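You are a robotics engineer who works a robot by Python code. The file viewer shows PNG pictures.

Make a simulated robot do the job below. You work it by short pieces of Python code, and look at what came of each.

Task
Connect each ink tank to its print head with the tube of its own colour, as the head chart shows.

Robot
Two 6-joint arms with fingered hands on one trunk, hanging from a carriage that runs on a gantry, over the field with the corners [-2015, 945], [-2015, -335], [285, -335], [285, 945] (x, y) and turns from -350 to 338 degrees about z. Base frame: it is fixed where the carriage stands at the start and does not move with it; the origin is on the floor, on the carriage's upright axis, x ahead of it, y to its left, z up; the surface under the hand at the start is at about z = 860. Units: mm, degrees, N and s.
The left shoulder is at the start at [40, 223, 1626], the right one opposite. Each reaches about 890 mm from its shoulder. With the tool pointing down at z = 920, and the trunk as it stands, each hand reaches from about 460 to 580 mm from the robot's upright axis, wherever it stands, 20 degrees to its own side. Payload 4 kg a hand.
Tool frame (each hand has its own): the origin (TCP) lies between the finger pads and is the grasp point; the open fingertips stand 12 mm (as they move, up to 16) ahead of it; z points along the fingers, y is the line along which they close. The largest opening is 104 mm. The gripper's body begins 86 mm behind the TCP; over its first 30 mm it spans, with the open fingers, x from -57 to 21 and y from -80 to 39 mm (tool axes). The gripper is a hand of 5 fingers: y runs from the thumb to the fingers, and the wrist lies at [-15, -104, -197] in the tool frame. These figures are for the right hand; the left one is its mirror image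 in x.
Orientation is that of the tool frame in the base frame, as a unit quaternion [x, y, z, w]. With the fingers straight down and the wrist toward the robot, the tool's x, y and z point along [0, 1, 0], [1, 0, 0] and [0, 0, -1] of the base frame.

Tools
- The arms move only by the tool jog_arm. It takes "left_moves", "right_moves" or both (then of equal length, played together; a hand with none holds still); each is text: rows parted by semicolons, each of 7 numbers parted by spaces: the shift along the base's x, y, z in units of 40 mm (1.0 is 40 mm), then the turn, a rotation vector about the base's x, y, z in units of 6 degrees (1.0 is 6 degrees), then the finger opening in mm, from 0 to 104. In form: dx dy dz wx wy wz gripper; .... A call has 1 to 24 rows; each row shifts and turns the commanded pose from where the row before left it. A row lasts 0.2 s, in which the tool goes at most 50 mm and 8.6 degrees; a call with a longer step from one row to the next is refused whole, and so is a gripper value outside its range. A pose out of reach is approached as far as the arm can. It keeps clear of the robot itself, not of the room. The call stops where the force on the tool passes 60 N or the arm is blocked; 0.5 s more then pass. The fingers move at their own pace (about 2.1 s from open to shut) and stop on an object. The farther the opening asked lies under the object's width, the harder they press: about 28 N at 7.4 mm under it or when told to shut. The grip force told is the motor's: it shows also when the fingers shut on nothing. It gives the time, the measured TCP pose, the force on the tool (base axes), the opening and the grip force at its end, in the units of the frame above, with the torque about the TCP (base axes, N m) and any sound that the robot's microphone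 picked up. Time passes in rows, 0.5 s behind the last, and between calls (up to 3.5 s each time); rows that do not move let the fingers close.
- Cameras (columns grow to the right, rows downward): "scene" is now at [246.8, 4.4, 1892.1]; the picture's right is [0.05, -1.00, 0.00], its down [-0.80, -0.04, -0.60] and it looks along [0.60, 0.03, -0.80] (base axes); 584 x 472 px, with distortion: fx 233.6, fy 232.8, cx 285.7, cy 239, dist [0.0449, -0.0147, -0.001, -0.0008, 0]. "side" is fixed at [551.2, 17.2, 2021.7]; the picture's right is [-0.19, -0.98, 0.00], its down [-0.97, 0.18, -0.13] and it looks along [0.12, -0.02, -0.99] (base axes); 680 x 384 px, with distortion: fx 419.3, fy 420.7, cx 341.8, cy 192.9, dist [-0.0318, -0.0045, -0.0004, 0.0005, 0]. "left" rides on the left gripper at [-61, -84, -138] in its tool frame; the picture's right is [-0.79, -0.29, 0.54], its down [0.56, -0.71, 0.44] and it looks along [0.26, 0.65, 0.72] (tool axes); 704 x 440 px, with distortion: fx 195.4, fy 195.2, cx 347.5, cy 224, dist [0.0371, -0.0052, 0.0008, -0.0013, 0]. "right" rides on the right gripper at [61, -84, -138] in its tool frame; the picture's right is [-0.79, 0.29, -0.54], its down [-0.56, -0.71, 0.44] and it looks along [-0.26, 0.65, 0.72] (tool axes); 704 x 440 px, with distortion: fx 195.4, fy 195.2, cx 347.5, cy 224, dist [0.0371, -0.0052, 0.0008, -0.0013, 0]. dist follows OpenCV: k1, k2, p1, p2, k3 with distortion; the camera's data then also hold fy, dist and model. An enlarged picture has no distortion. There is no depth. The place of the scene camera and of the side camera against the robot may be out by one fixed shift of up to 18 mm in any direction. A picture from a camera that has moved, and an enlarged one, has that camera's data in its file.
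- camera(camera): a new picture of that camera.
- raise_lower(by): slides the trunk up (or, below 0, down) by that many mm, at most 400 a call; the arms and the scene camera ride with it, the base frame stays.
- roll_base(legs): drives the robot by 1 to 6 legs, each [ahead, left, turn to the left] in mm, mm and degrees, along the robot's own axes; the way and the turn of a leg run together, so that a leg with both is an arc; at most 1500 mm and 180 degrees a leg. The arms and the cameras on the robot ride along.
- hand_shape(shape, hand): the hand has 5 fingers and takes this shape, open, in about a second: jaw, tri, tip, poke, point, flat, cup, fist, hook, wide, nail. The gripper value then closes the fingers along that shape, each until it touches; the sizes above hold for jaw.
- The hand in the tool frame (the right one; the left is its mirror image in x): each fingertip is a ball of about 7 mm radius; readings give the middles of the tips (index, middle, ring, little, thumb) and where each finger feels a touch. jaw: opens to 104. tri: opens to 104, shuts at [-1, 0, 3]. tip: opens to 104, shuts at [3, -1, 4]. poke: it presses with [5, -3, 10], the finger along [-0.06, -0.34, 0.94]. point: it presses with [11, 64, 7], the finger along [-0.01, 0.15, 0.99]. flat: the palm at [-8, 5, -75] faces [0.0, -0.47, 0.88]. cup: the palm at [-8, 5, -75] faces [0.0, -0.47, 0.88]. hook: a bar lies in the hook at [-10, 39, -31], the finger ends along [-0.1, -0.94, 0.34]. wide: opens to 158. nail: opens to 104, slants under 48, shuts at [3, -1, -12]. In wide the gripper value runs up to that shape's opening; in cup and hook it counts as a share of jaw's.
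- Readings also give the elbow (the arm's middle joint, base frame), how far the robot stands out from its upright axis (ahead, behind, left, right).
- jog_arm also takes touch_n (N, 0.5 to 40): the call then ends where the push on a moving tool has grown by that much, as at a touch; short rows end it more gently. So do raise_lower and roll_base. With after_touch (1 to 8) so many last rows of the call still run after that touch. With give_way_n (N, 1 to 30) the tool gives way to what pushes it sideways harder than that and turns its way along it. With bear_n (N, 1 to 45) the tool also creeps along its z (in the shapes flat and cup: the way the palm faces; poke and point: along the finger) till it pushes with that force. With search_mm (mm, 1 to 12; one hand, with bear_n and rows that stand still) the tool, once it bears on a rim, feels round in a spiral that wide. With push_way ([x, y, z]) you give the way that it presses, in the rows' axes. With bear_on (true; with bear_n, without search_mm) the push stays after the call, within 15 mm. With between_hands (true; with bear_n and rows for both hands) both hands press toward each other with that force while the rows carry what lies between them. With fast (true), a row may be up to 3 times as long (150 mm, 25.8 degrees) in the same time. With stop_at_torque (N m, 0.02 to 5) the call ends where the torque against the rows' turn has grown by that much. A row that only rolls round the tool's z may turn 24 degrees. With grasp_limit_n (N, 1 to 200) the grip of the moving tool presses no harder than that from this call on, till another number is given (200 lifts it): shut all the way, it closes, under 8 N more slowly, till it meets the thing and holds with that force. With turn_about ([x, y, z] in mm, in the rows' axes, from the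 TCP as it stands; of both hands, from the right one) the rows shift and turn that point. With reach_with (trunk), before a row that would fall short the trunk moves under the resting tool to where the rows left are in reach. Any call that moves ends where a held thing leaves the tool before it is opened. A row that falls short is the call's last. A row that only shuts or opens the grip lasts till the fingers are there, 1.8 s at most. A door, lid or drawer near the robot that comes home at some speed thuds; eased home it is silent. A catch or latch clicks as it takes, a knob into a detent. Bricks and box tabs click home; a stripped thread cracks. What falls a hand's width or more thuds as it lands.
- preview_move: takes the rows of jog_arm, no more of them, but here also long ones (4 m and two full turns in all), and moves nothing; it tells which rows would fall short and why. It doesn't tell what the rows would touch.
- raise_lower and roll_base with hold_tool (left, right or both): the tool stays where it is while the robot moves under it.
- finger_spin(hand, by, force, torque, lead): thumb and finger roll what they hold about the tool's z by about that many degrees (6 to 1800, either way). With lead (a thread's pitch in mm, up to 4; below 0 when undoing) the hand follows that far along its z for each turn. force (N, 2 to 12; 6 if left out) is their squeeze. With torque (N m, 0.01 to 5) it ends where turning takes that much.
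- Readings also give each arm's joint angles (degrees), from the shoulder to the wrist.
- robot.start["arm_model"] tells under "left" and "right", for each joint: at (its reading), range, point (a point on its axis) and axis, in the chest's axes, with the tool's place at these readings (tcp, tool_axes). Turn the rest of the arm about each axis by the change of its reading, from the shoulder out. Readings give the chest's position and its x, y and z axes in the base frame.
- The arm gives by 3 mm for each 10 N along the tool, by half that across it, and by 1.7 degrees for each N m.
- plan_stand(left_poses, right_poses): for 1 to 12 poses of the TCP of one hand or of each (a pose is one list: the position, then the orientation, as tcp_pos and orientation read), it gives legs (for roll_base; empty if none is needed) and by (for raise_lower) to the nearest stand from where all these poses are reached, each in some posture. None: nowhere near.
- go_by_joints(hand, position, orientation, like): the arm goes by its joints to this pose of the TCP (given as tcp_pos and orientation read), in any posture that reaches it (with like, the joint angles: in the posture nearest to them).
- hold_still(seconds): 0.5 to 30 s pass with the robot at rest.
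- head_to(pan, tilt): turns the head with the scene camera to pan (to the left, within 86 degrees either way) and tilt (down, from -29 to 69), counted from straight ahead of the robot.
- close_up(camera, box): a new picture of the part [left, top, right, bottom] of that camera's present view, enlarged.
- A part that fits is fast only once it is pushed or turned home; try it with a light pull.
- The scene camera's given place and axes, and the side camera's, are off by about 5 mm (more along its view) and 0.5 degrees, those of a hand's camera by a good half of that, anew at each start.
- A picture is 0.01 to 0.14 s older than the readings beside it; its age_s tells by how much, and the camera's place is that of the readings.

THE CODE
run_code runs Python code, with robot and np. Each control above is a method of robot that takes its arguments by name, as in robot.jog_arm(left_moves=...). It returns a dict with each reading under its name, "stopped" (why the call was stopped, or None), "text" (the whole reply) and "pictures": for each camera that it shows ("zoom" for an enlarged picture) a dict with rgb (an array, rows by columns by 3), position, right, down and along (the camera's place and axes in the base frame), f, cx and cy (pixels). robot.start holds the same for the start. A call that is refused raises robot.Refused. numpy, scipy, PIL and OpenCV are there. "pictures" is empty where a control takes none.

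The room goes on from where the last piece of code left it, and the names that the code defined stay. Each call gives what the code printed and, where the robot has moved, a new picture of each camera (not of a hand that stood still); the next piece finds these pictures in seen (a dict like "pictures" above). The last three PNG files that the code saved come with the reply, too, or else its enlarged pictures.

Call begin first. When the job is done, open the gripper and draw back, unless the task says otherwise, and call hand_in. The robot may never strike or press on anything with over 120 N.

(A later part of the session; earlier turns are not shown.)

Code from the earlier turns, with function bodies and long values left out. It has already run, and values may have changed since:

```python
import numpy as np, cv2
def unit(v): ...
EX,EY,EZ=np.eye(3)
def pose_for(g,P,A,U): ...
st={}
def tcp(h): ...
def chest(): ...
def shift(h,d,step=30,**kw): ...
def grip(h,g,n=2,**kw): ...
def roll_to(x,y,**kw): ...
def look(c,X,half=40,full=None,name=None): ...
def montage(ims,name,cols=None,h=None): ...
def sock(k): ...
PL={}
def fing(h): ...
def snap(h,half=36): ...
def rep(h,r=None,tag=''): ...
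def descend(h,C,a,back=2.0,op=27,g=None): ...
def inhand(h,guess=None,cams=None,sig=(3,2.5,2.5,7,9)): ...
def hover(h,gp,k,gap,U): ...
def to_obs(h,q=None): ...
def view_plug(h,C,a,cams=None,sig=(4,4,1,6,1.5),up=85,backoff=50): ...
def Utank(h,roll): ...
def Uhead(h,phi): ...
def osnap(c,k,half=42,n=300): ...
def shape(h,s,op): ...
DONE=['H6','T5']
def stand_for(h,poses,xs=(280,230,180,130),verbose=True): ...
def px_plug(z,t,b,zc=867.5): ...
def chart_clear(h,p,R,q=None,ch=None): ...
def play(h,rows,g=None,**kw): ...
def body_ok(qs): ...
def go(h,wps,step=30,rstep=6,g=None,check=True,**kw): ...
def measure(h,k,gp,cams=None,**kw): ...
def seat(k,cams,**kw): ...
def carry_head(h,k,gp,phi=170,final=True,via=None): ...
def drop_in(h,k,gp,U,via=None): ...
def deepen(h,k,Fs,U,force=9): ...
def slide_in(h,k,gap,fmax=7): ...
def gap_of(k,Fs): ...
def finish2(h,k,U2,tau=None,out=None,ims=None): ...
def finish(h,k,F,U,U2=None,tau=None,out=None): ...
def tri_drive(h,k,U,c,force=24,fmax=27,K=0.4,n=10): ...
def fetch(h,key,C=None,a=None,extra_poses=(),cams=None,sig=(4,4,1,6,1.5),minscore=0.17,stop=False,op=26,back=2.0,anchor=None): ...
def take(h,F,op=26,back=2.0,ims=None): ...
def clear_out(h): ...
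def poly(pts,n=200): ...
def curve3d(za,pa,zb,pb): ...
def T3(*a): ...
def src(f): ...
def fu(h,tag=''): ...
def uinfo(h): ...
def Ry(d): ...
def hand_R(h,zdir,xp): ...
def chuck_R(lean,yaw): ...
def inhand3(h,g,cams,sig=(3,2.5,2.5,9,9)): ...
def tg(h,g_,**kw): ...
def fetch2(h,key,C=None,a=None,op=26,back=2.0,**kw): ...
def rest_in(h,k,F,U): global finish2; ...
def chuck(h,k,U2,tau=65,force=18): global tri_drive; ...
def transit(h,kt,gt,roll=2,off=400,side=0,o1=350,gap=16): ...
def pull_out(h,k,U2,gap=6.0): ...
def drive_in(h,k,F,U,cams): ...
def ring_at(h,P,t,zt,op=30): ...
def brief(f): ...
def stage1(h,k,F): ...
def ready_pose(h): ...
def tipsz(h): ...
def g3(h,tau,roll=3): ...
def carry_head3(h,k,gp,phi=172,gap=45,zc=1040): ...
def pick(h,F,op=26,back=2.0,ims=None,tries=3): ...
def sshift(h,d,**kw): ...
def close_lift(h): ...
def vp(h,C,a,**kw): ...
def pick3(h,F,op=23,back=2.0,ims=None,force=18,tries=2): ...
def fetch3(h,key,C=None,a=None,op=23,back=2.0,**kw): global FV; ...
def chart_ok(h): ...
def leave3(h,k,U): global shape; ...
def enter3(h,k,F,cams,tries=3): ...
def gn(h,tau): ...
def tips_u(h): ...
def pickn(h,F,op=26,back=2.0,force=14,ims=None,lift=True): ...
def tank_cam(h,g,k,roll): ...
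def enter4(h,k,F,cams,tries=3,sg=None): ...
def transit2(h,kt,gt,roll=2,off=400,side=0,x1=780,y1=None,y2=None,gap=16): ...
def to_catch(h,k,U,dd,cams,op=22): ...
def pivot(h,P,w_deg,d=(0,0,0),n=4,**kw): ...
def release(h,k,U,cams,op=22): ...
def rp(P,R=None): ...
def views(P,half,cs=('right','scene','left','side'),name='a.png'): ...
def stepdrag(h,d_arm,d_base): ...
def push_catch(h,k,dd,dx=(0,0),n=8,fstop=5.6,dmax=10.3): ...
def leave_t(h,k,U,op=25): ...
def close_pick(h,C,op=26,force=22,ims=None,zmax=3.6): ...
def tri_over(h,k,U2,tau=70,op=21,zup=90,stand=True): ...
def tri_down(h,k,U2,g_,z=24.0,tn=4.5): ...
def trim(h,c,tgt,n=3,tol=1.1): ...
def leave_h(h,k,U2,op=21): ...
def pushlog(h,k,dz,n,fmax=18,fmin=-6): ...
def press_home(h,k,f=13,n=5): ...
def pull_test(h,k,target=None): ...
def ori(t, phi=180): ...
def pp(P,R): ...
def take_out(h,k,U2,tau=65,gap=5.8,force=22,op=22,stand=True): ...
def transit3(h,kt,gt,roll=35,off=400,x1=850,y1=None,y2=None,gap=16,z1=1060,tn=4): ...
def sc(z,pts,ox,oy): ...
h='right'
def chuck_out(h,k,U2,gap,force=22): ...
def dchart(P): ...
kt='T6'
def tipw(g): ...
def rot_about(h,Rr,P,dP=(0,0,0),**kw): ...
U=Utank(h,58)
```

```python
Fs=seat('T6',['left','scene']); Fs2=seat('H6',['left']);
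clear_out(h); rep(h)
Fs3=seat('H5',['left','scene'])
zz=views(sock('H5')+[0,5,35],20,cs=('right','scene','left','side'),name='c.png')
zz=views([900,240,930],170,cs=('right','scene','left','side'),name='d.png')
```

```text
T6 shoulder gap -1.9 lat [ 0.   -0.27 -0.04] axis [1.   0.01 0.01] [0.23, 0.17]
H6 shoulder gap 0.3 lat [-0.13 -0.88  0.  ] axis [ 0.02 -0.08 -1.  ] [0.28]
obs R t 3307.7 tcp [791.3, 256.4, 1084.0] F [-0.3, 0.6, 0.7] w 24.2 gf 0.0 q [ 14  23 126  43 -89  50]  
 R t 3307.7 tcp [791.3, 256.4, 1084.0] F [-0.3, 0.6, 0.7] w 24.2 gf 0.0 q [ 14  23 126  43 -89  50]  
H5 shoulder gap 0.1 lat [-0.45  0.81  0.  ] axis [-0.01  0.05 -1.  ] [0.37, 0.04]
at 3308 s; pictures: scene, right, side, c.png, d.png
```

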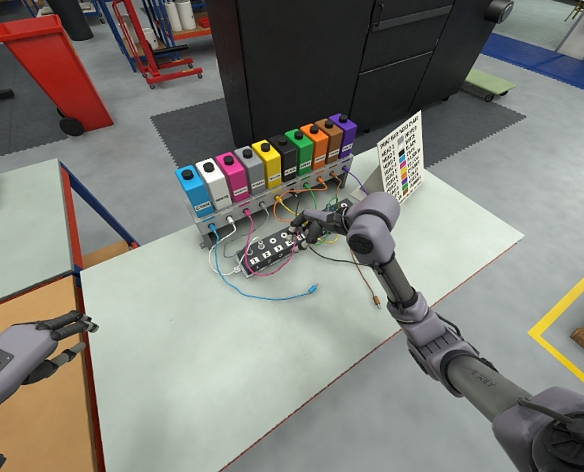

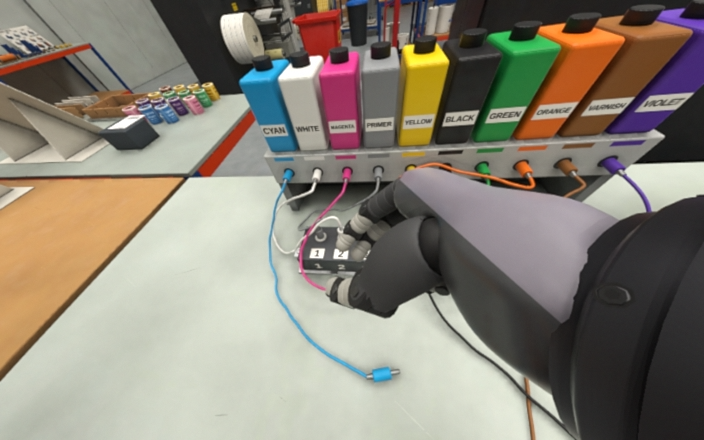

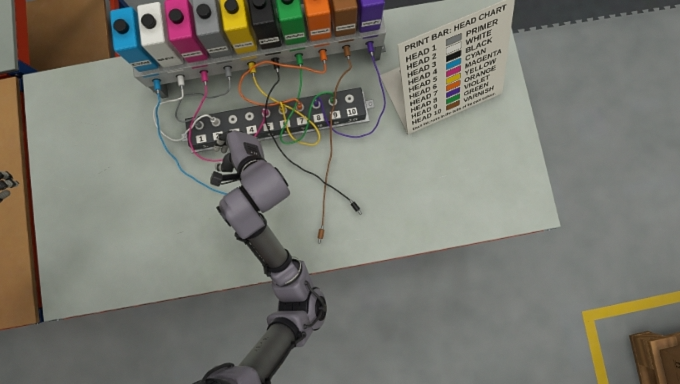

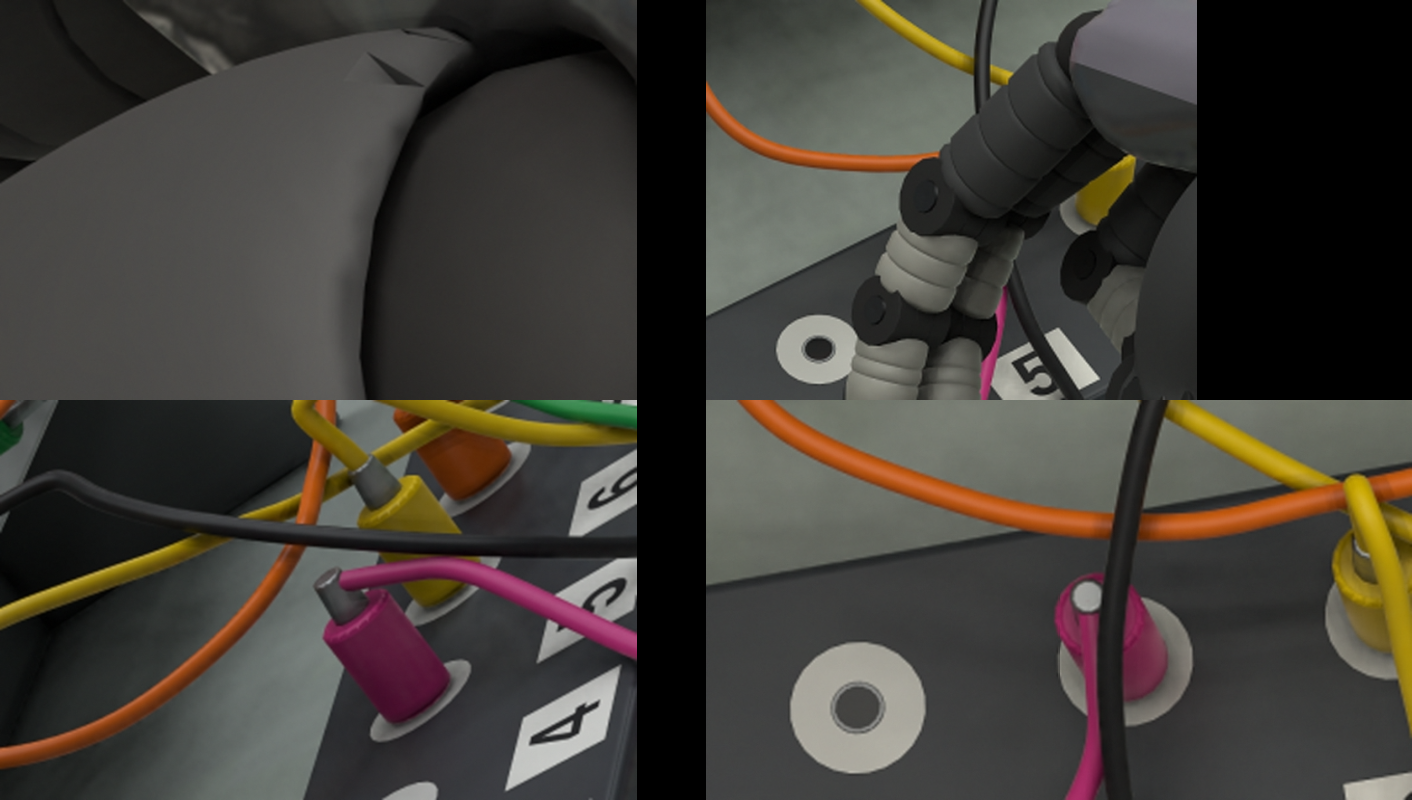

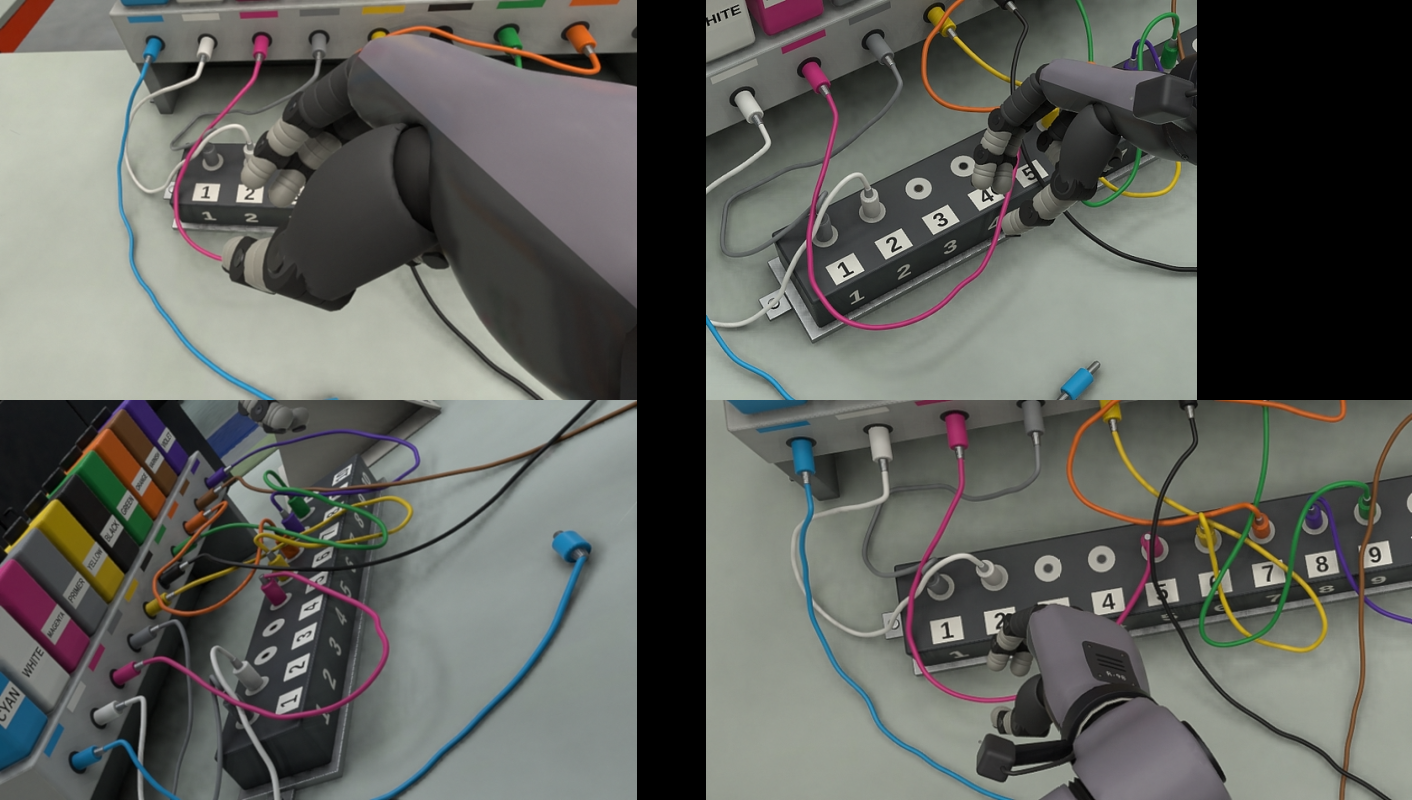

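```python
ims=[]
for kk in ('H1','H2'):
    for c in ('left','scene','side'):
        ims.append(look(c,sock(kk)+[0,0,35],25)['rgb'])
montage(ims,'c.png',3,h=330)
```

```text
at 3308 s; pictures: c.png
```

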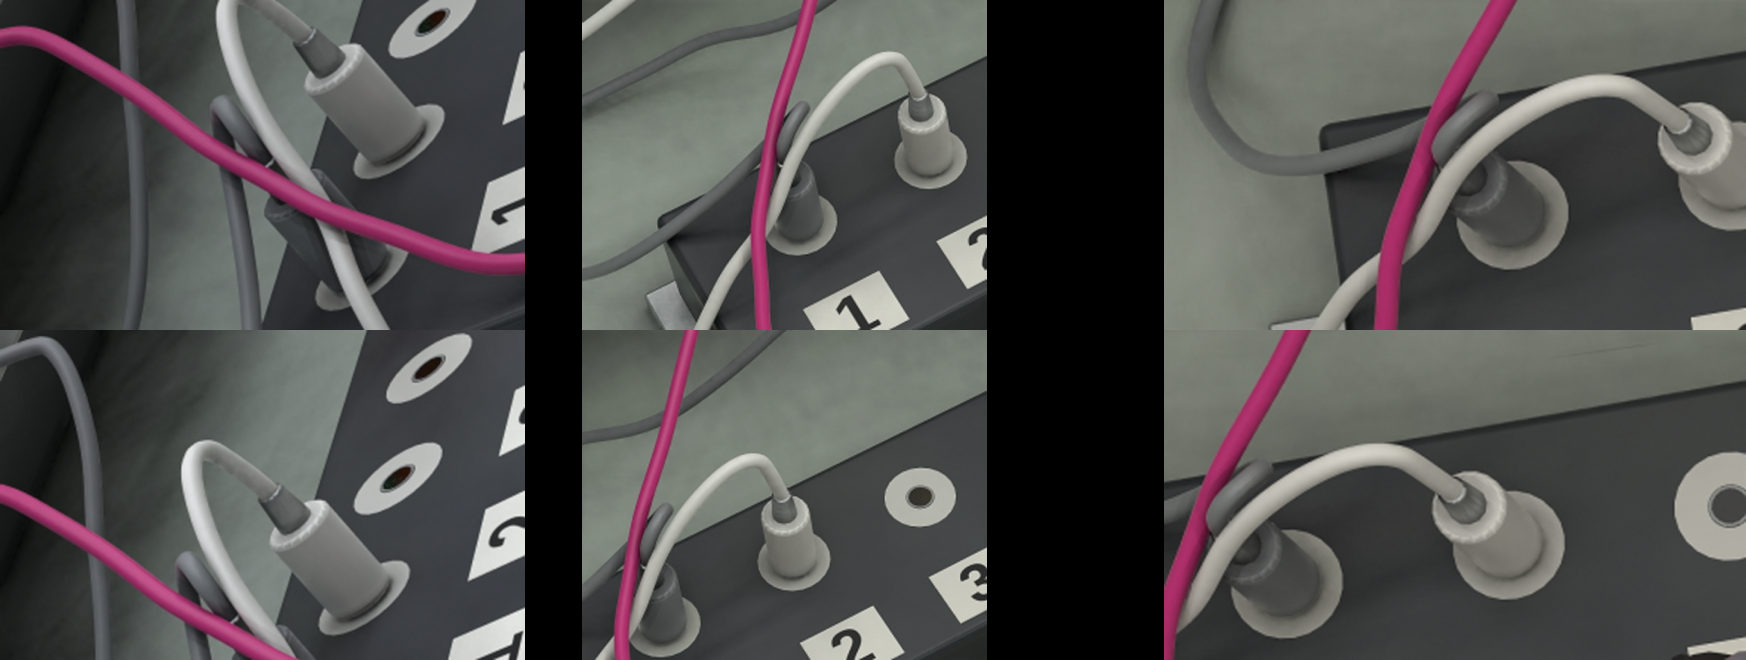

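```python
to_obs('right')
z=look('side',[690,80,867],190); montage([z['rgb']],'c.png',1,h=z['rgb'].shape[0]); print(z['rgb'].shape)
print([k_ for k_ in PL])
```

```text
obs R t 3311.3 tcp [802.8, 265.6, 1119.0] F [0.2, 0.1, -0.3] w 24.2 gf 0.1 q [ 14  33 126  67 -71 -27]  
(385, 680, 3)
['yellowL', 'yellowR', 'violetL', 'violetR', 'greyL', 'greyR', 'magentaL', 'magentaR', 'greenL', 'greenR', 'whiteL', 'whiteR', 'brownL', 'brownR', 'cyanL', 'cyanR', 'orangeL', 'orangeR', 'blackL', 'blackR']
at 3311 s; pictures: scene, right, side, c.png
```

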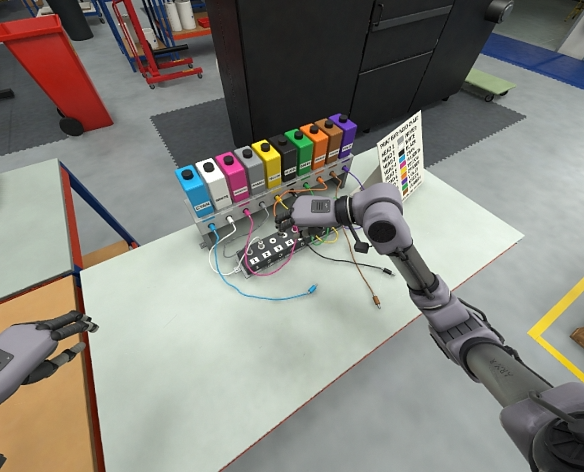

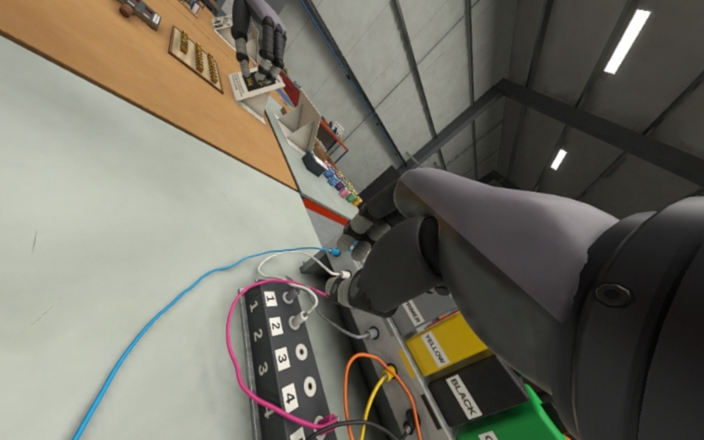

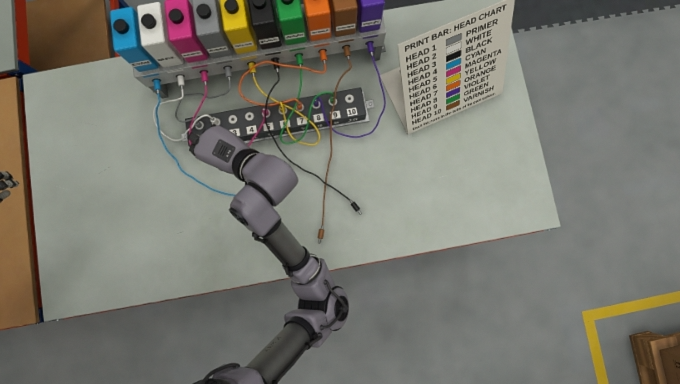

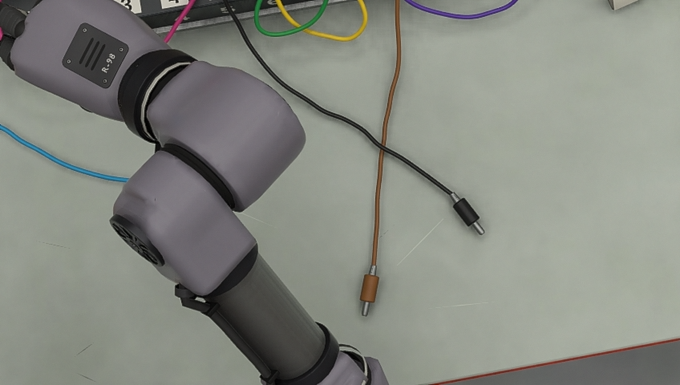

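```python
print('black',px_plug(z,(483,233),(453,195))); print('brown',px_plug(z,(364,316),(373,266)))
z2=look('scene',[725,215,867],50); montage([z2['rgb']],'c.png',1,h=z2['rgb'].shape[0]); print(z2['rgb'].shape)
```

```text
black (array([644.52, -36.9 , 867.5 ]), array([-0.89, -0.46,  0.  ]))
brown (array([588.36,  70.13, 867.5 ]), array([-0.94,  0.35,  0.  ]))
(475, 584, 3)
at 3311 s; pictures: c.png
```

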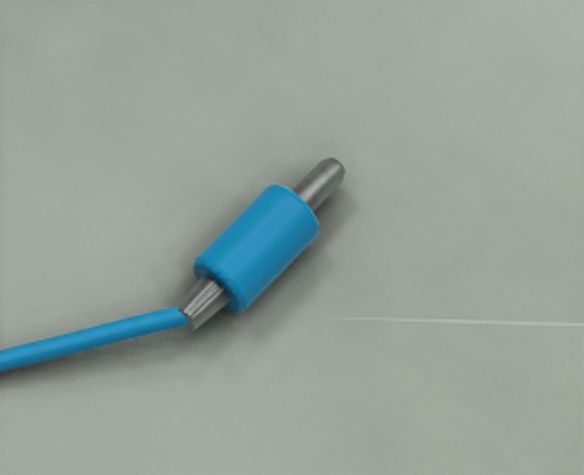

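```python
C_,a_=px_plug(z2,(338,162),(187,320)); print(C_,a_)
h='left'; shape(h,'nail',26)
FV=fetch(h,'cyanR',C=C_,a=a_,stop=True,op=26)[0]
print(chest()[0],FV['C'],FV['a'])
```

```text
[725.81 221.27 867.5 ] [ 0.25 -0.97 -0.  ]
stand 1.6 180 -39 [[6, 5, 95, 12, -59, 37], [5, 17, 108, 21, -71, 43], [11, 21, 118, 24, -84, 49]]
obs L t 3320.1 tcp [788.6, 725.4, 1085.2] F [0.3, 0.1, -0.4] w 25.7 gf 0.0 q [ 14  23 126  43 -89  50]  
rolled [176.2, -44.3, 1344.2] [172.7, -46.3, -0.4] None []
plug [724.65 221.94 866.93] dir -76.5 pitch -0.1 score [0.55, 0.58] off [ 1.11 -0.78]
STOPPED after view
[ 176.2  -44.4 1344.2] [724.65 221.94 866.93] [ 0.23 -0.97 -0.  ]
at 3326 s; pictures: scene, right, left, side, a.png
```

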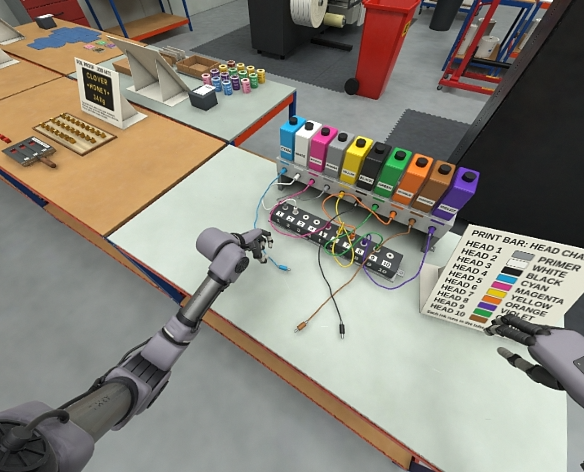

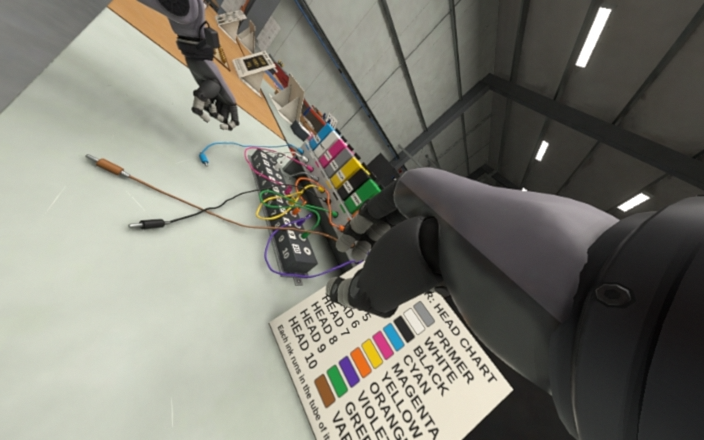

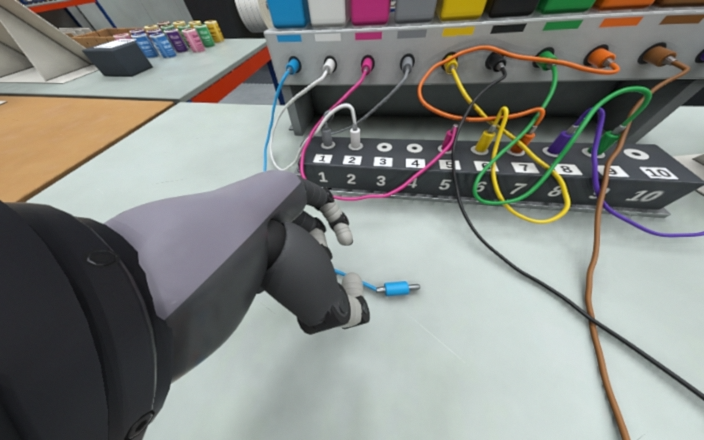

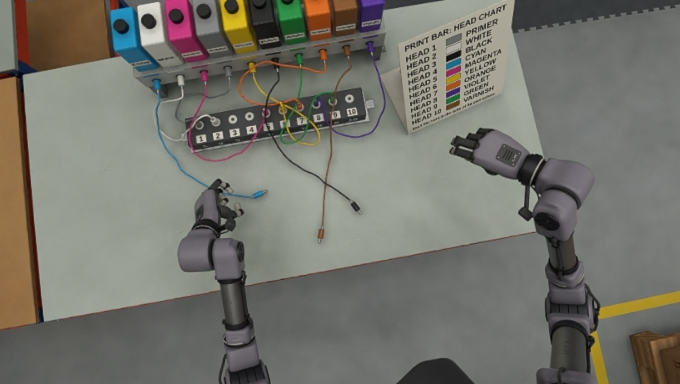

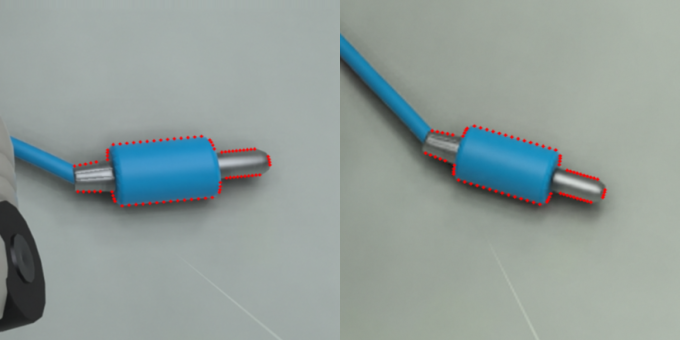

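```python
gp,ims=pickn(h,FV,op=25,ims=FV['ims'],force=24); print(gp)
```

```text
down L t 3329.8 tcp [725.9, 220.6, 857.2] F [-1.0, 0.5, 1.3] w 26.0 gf 0.0 q [  6   7  95  14 -59  37] touch row 10 
  pinch-C [ 0.37 -0.62  3.22]
  w 26.0 gf 0.0 idx [-8.3, 19.1, -12.1] thumb [-0.8, -20.1, -13.1] touch None 
  tips z idx 869.8 mid 892.8 th 870.0 F [-0.2, 0.1, 2.4] touch [True, True, False, False, True] w 26.0 gf 0.0
  tips z idx 870.8 mid 900.7 th 870.7 F [0.0, 0.1, 2.0] touch [False, True, False, False, True] w 4.6 gf 5.0
  w 0.0 gf 16.7 idx [-5.0, -0.3, -12.5] thumb [1.8, -5.0, -14.8] touch [None, None] [[6.8, 8.6, -28.9]]
inhand dC(a,lat,u) [-0.73 -5.63 -2.09] yaw,pitch [20.01 10.34] score [0.1, 0.1] off [-1.1  -1.38]
  plug beyond tips 2.0
(array([ -0.92,  -6.18, -11.47]), array([-0.94,  0.13,  0.32]), array([-0.33, -0.1 , -0.94]))
at 3335 s; pictures: scene, left, side, a.png
```

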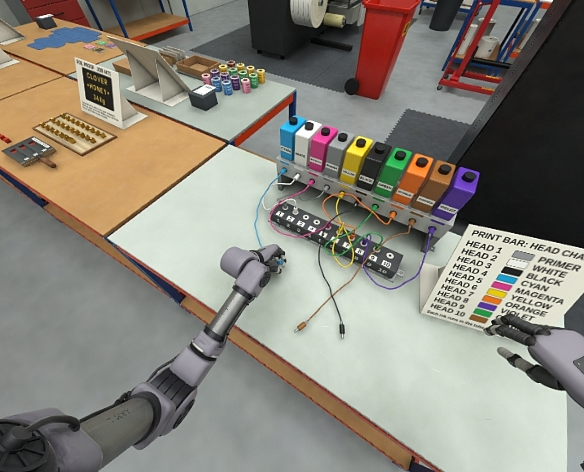

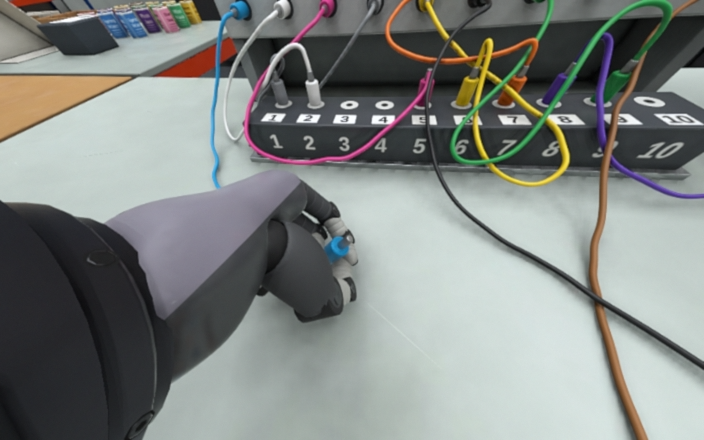

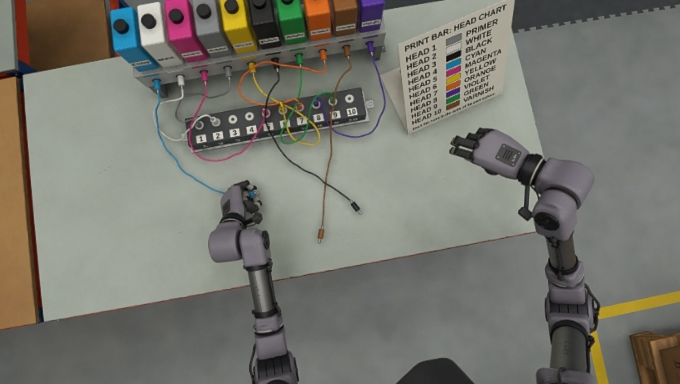

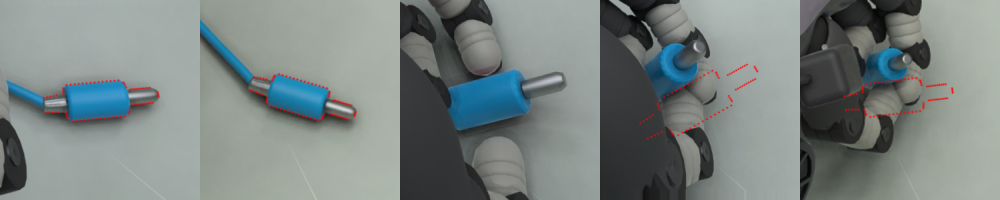

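```python
r=shift(h,[0,0,-14],step=2,touch_n=2.5); rep(h)
grip(h,26,3); rep(h); fing(h)
r=shift(h,[0,0,25],step=5); r=shift(h,[0,0,55],step=12); rep(h); fing(h)
zz=views([725,225,867],45,cs=('left','scene','right'),name='c.png')
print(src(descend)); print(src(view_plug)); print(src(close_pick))
```

```text
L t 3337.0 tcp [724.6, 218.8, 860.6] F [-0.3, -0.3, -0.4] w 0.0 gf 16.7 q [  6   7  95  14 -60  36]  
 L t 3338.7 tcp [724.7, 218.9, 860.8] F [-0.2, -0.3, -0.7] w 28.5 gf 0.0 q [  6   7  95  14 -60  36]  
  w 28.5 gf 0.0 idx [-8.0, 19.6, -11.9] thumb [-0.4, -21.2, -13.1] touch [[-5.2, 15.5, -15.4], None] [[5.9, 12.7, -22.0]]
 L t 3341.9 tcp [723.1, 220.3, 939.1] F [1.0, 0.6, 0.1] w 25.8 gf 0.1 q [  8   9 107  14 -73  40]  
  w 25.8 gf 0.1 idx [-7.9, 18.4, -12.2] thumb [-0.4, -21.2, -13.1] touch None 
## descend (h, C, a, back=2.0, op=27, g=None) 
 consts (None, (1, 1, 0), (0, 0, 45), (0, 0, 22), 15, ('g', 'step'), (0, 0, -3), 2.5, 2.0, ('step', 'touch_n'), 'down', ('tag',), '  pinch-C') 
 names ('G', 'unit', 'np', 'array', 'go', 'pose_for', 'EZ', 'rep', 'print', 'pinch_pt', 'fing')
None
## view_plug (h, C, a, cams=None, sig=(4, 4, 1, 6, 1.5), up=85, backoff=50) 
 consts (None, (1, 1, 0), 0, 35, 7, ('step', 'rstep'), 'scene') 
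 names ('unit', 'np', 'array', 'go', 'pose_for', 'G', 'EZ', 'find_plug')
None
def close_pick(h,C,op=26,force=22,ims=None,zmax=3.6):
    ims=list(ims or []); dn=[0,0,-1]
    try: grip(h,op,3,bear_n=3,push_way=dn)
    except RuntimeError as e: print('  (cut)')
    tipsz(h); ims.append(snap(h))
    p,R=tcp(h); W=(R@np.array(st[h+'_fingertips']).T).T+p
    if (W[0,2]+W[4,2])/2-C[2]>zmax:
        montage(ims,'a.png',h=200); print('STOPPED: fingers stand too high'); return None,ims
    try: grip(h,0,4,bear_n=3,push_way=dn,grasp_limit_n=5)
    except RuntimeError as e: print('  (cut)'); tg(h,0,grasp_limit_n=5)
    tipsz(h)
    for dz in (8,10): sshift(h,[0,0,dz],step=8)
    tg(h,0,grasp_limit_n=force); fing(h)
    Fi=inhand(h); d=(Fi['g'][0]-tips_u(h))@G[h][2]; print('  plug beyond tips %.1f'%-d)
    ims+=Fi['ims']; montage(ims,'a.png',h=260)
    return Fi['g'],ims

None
at 3342 s; pictures: scene, left, side, c.png
```

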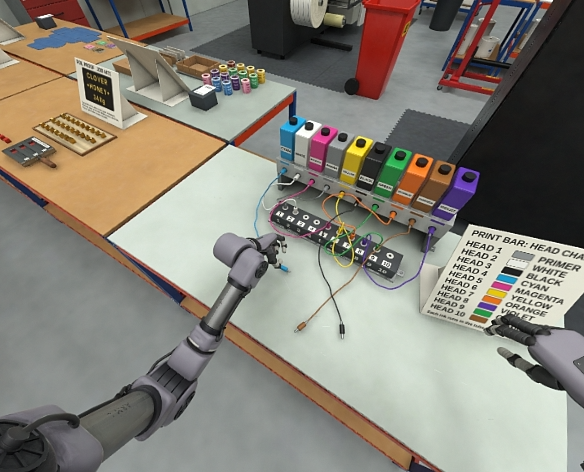

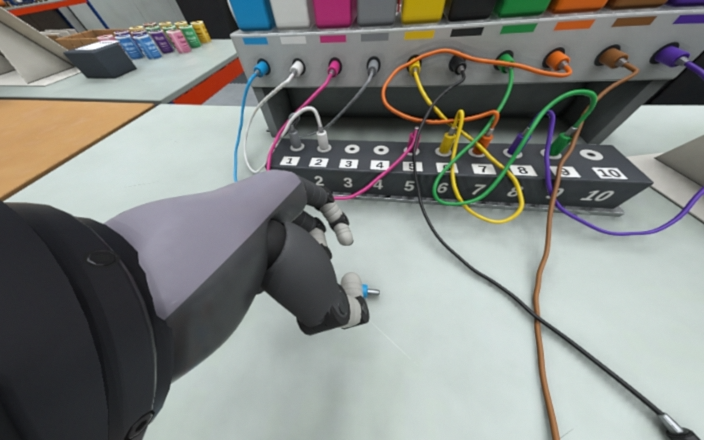

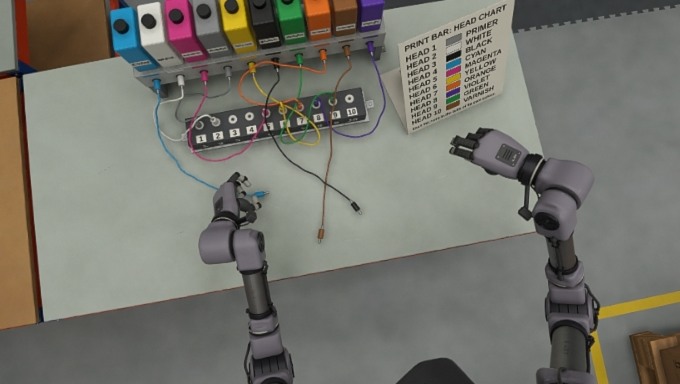

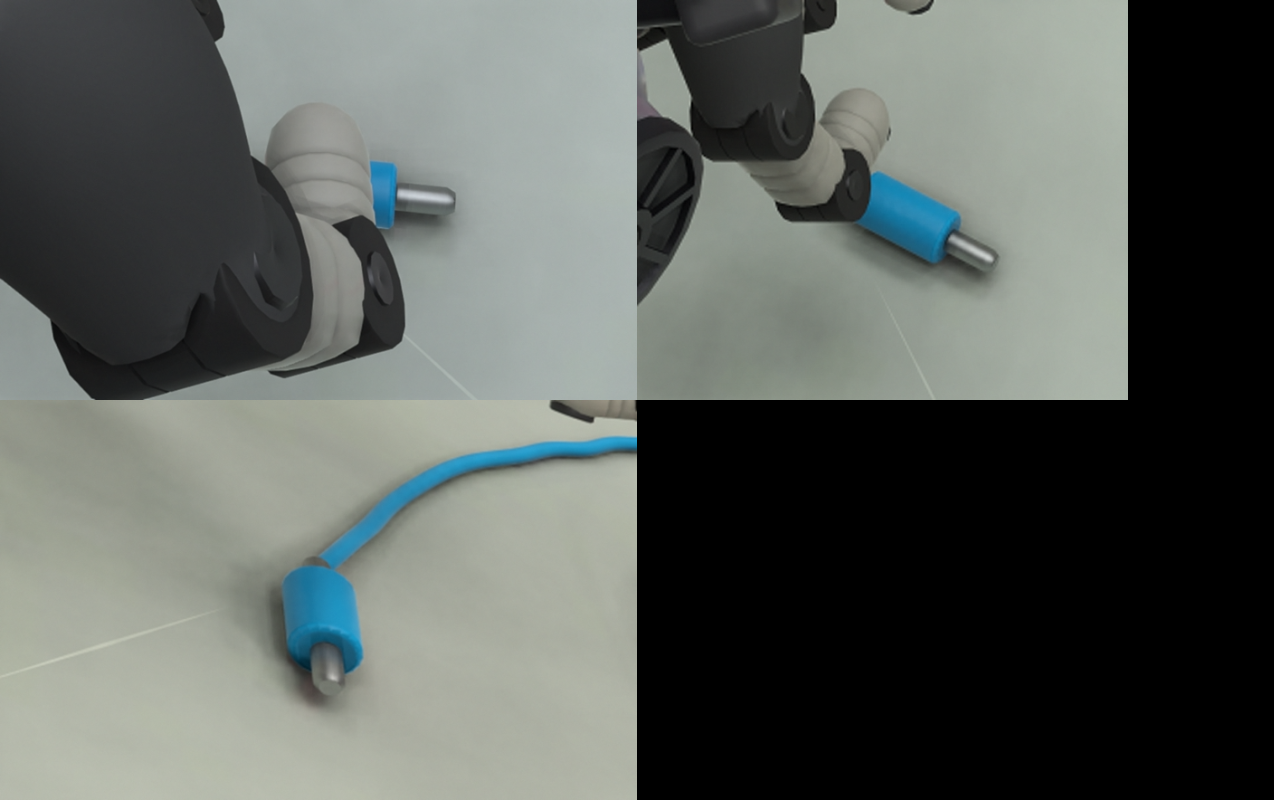

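```python
FV=view_plug(h,np.array([724,222,867.]),unit(np.array([0.03,-1,0.])),sig=(4,4,1,10,1.5))
print(FV['C'],FV['a'],FV['score'])
a=unit(FV['a']*[1,1,0])
zz=[look('left',FV['C']-a*25,45),look('scene',FV['C']-a*25,45)]
descend(h,FV['C'],a,back=1.0,op=24)
try: grip(h,24,3,bear_n=3,push_way=[0,0,-1])
except RuntimeError as e: print('(cut)')
tipsz(h); print(st[h+'_touch'])
p,R=tcp(h); print([None if t is None else (p+R@np.array(t)).round(1) for t in st[h+'_touch']])
montage(FV['ims']+[z['rgb'] for z in zz]+[snap(h),look('right',FV['C'],35)['rgb']],'c.png',3,h=300)
```

```text
plug [725.84 217.3  866.71] dir -88.5 pitch -0.1 score [0.55, 0.57] off [-0.78  0.08]
[725.84 217.3  866.71] [ 0.03 -1.   -0.  ] [0.55, 0.57]
down L t 3347.0 tcp [726.3, 216.5, 856.0] F [0.3, 0.2, 1.7] w 23.7 gf 0.0 q [  9  11  92  27 -62  23] touch row 10 
  pinch-C [-0.22  1.15  2.24]
  w 23.7 gf 0.0 idx [-7.6, 18.0, -11.6] thumb [-0.7, -19.7, -13.2] touch [None, [4.3, -13.9, -6.5]] []
  tips z idx 868.6 mid 892.6 th 869.1 F [-0.8, 0.3, 2.5] touch [False, False, False, False, True] w 23.8 gf 0.1
[None, None, None, None, [3.3, -14.3, -6.4]]
[None, None, None, None, array([711.4, 218.9, 861.2])]
at 3348 s; pictures: scene, left, side, c.png
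```

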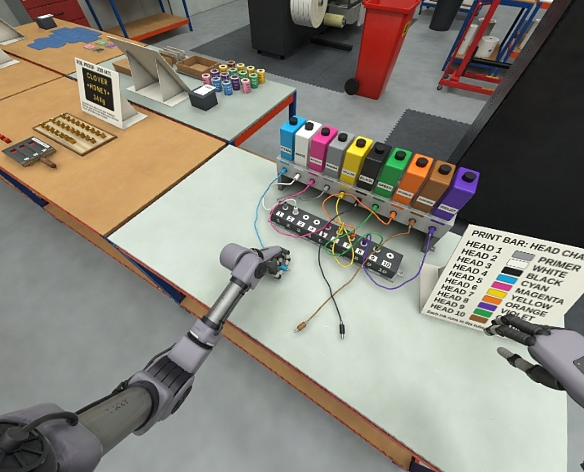

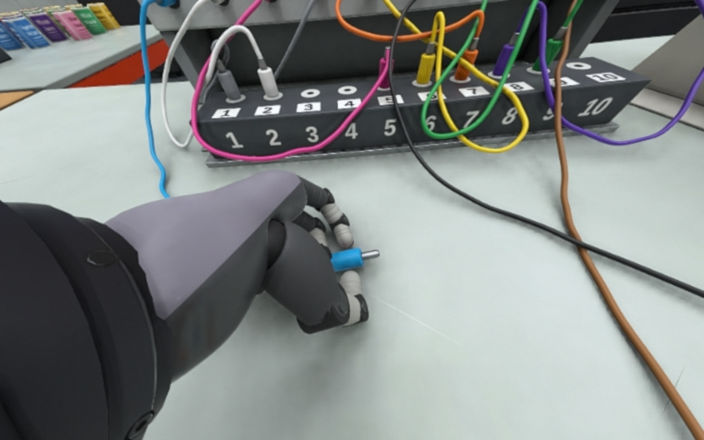

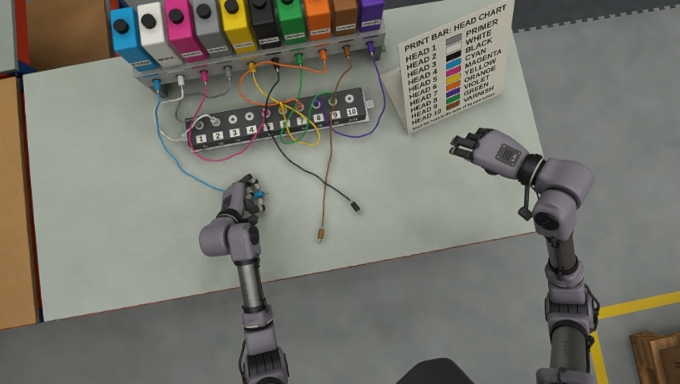

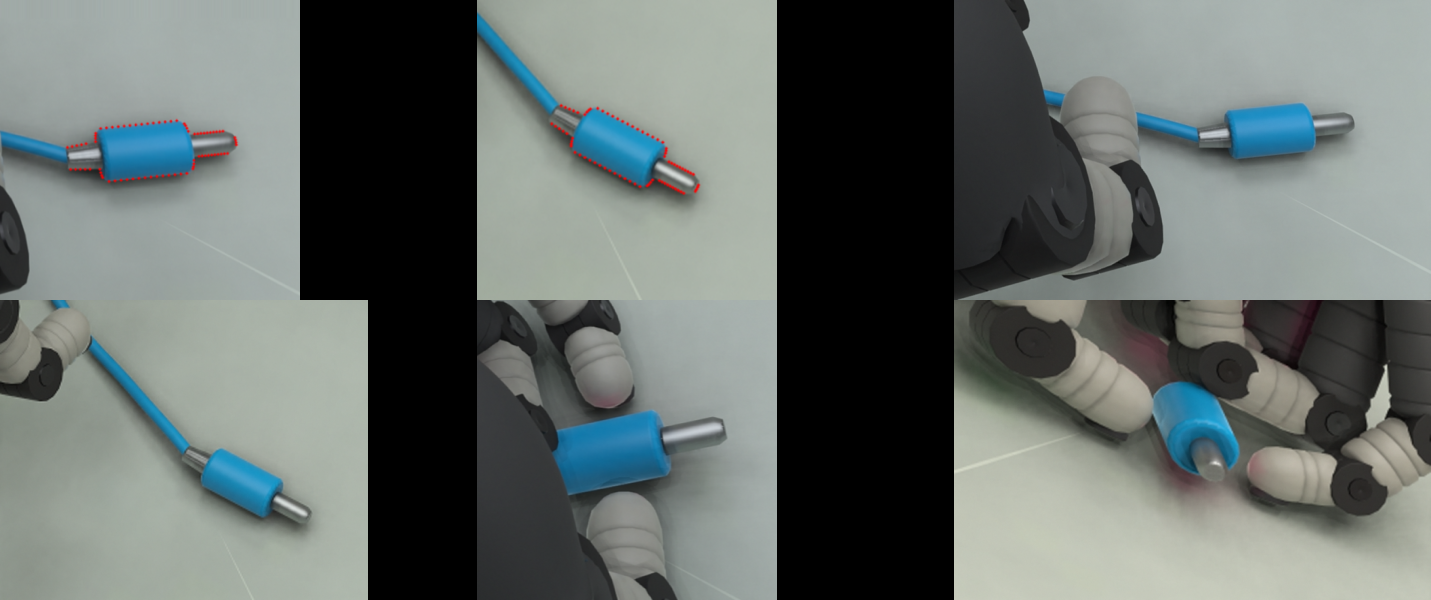

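```python
gp,ims=close_pick(h,FV['C'],op=24,force=24); print(gp, st[h+'_touch'])
```

```text
tips z idx 868.7 mid 892.7 th 869.2 F [0.6, 0.4, 3.1] touch [False, False, False, False, True] w 23.8 gf 0.0
  tips z idx 870.3 mid 898.1 th 869.2 F [-1.1, -1.2, 4.2] touch [True, False, False, False, True] w 9.9 gf 5.1
  w 8.0 gf 10.9 idx [-7.1, 8.0, -11.6] thumb [1.3, -13.0, -13.5] touch [[-6.3, 3.5, -14.5], [-0.7, -9.1, -15.3]] []
inhand dC(a,lat,u) [-0.57 -0.14  0.6 ] yaw,pitch [-7.52 13.02] score [0.43, 0.43] off [-0.96  0.13]
  plug beyond tips -1.1
(array([ -3.59,  -1.07, -13.51]), array([-0.9 , -0.35,  0.28]), array([-0.3 ,  0.  , -0.95])) [[-6.3, 3.5, -14.5], None, None, None, [-0.7, -9.1, -15.3]]
at 3353 s; pictures: scene, left, side, a.png
```

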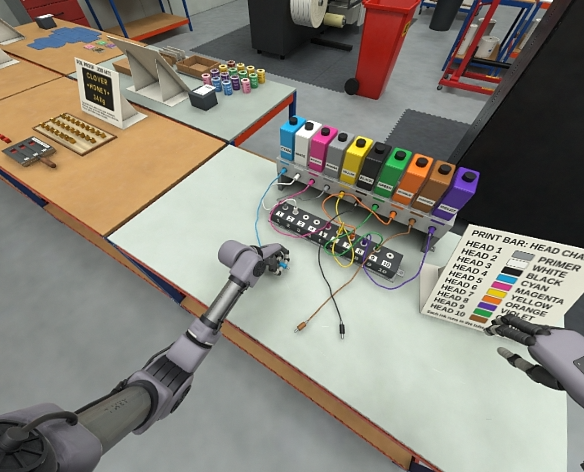

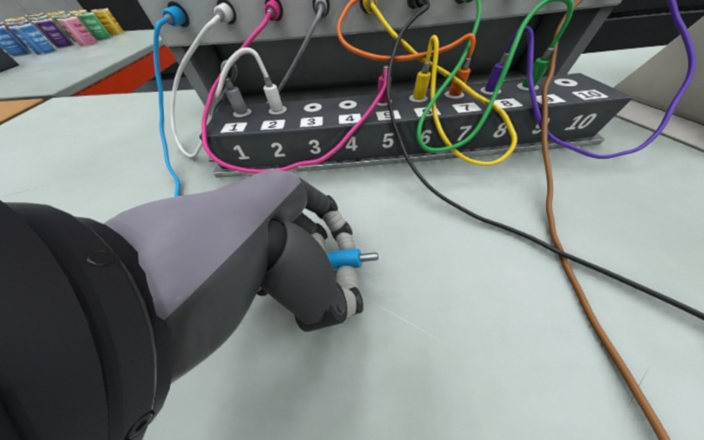

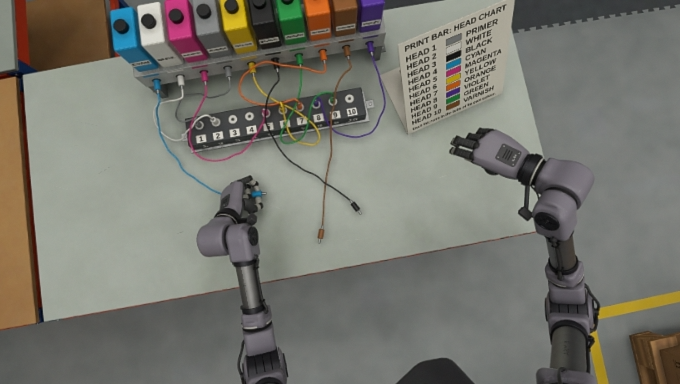

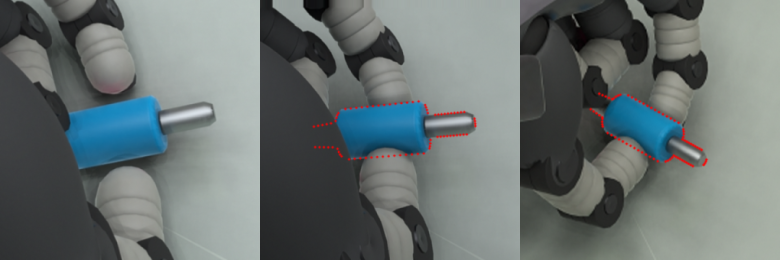

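```python
k='H4'; S=sock(k)
ft=np.array(st[h+'_fingertips'])
for phi in (180,190,200):
    U=Uhead(h,phi); p,R=hover(h,gp,k,-8,U)
    print(phi,U.round(2),((R@ft.T).T+p).round().astype(int).tolist(),'cam',(p+R@[-61,-84,-138]).round(),'wrist',(p+R@[15,-104,-197]).round())
    print(stand_for(h,[hover(h,gp,k,-10,U),pose_for(gp,[880,S[1],1040],-EZ,U)],xs=(280,)))
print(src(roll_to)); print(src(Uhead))
```

```text
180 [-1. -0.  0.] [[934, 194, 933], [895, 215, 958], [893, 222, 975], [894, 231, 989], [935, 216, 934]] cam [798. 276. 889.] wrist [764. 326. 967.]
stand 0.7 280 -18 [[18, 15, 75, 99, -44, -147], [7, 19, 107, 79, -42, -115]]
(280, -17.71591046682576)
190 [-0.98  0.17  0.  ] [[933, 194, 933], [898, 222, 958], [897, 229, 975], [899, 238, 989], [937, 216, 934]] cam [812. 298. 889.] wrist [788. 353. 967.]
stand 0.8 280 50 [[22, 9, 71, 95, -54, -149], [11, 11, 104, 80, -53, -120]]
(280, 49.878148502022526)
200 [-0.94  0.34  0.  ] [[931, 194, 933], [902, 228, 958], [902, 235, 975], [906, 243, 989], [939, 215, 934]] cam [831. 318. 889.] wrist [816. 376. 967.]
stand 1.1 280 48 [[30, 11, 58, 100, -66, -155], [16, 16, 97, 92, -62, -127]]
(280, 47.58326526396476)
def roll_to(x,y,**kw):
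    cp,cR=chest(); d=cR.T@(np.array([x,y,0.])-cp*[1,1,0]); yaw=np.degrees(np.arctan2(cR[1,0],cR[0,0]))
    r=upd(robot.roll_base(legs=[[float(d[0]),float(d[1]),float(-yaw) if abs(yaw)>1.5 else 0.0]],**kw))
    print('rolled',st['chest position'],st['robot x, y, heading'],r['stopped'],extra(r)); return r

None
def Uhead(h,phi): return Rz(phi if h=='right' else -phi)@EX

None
at 3353 s; pictures: none, as the robot has not moved
```

```python
a0=tcp(h)[1]@gp[1]; phi=195; U=Uhead(h,phi)
go(h,[pp([750,215,960],ori(0,phi)),pp([790,210,1030],ori(0.3,phi)),pp([840,205,1060],ori(0.7,phi)),pp([870,203,1060],ori(1,phi))],step=12,rstep=4); tipsz(h)
roll_to(280,50,hold_tool=h); tipsz(h)
r=go(h,[hover(h,gp,k,85,U),hover(h,gp,k,55,U)],step=6,touch_n=3); rep(h); fing(h)
Fi=inhand(h,guess=gp,cams=[h,'scene'])
zz=views(sock(k)+[-30,30,30],110,cs=('left','scene','right','side'),name='c.png'); montage(Fi['ims'],'d.png',h=250)
```

```text
tips z idx 1058.9 mid 1084.1 th 1058.2 F [-0.4, -0.6, -0.3] touch [True, False, False, False, True] w 6.4 gf 11.1
rolled [279.2, 49.8, 1344.5] [278.5, 50.8, -0.3] None []
  tips z idx 1059.6 mid 1084.7 th 1058.8 F [-0.2, -0.2, -0.5] touch [True, False, False, False, True] w 6.3 gf 10.6
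 L t 3370.4 tcp [947.9, 199.4, 994.5] F [-0.1, -0.4, 0.3] w 6.3 gf 10.7 q [  23   11   80   91  -59 -137]  
  w 6.3 gf 10.7 idx [-7.1, 8.0, -11.6] thumb [-0.2, -13.5, -13.2] touch [[-6.8, 3.7, -13.1], [-2.2, -8.4, -14.4]] []
inhand dC(a,lat,u) [ 0.45  4.56 -2.06] yaw,pitch [-2.39 11.41] score [0.35, 0.1] off [2.   0.78]
at 3370 s; pictures: scene, right, left, side, c.png, d.png
```

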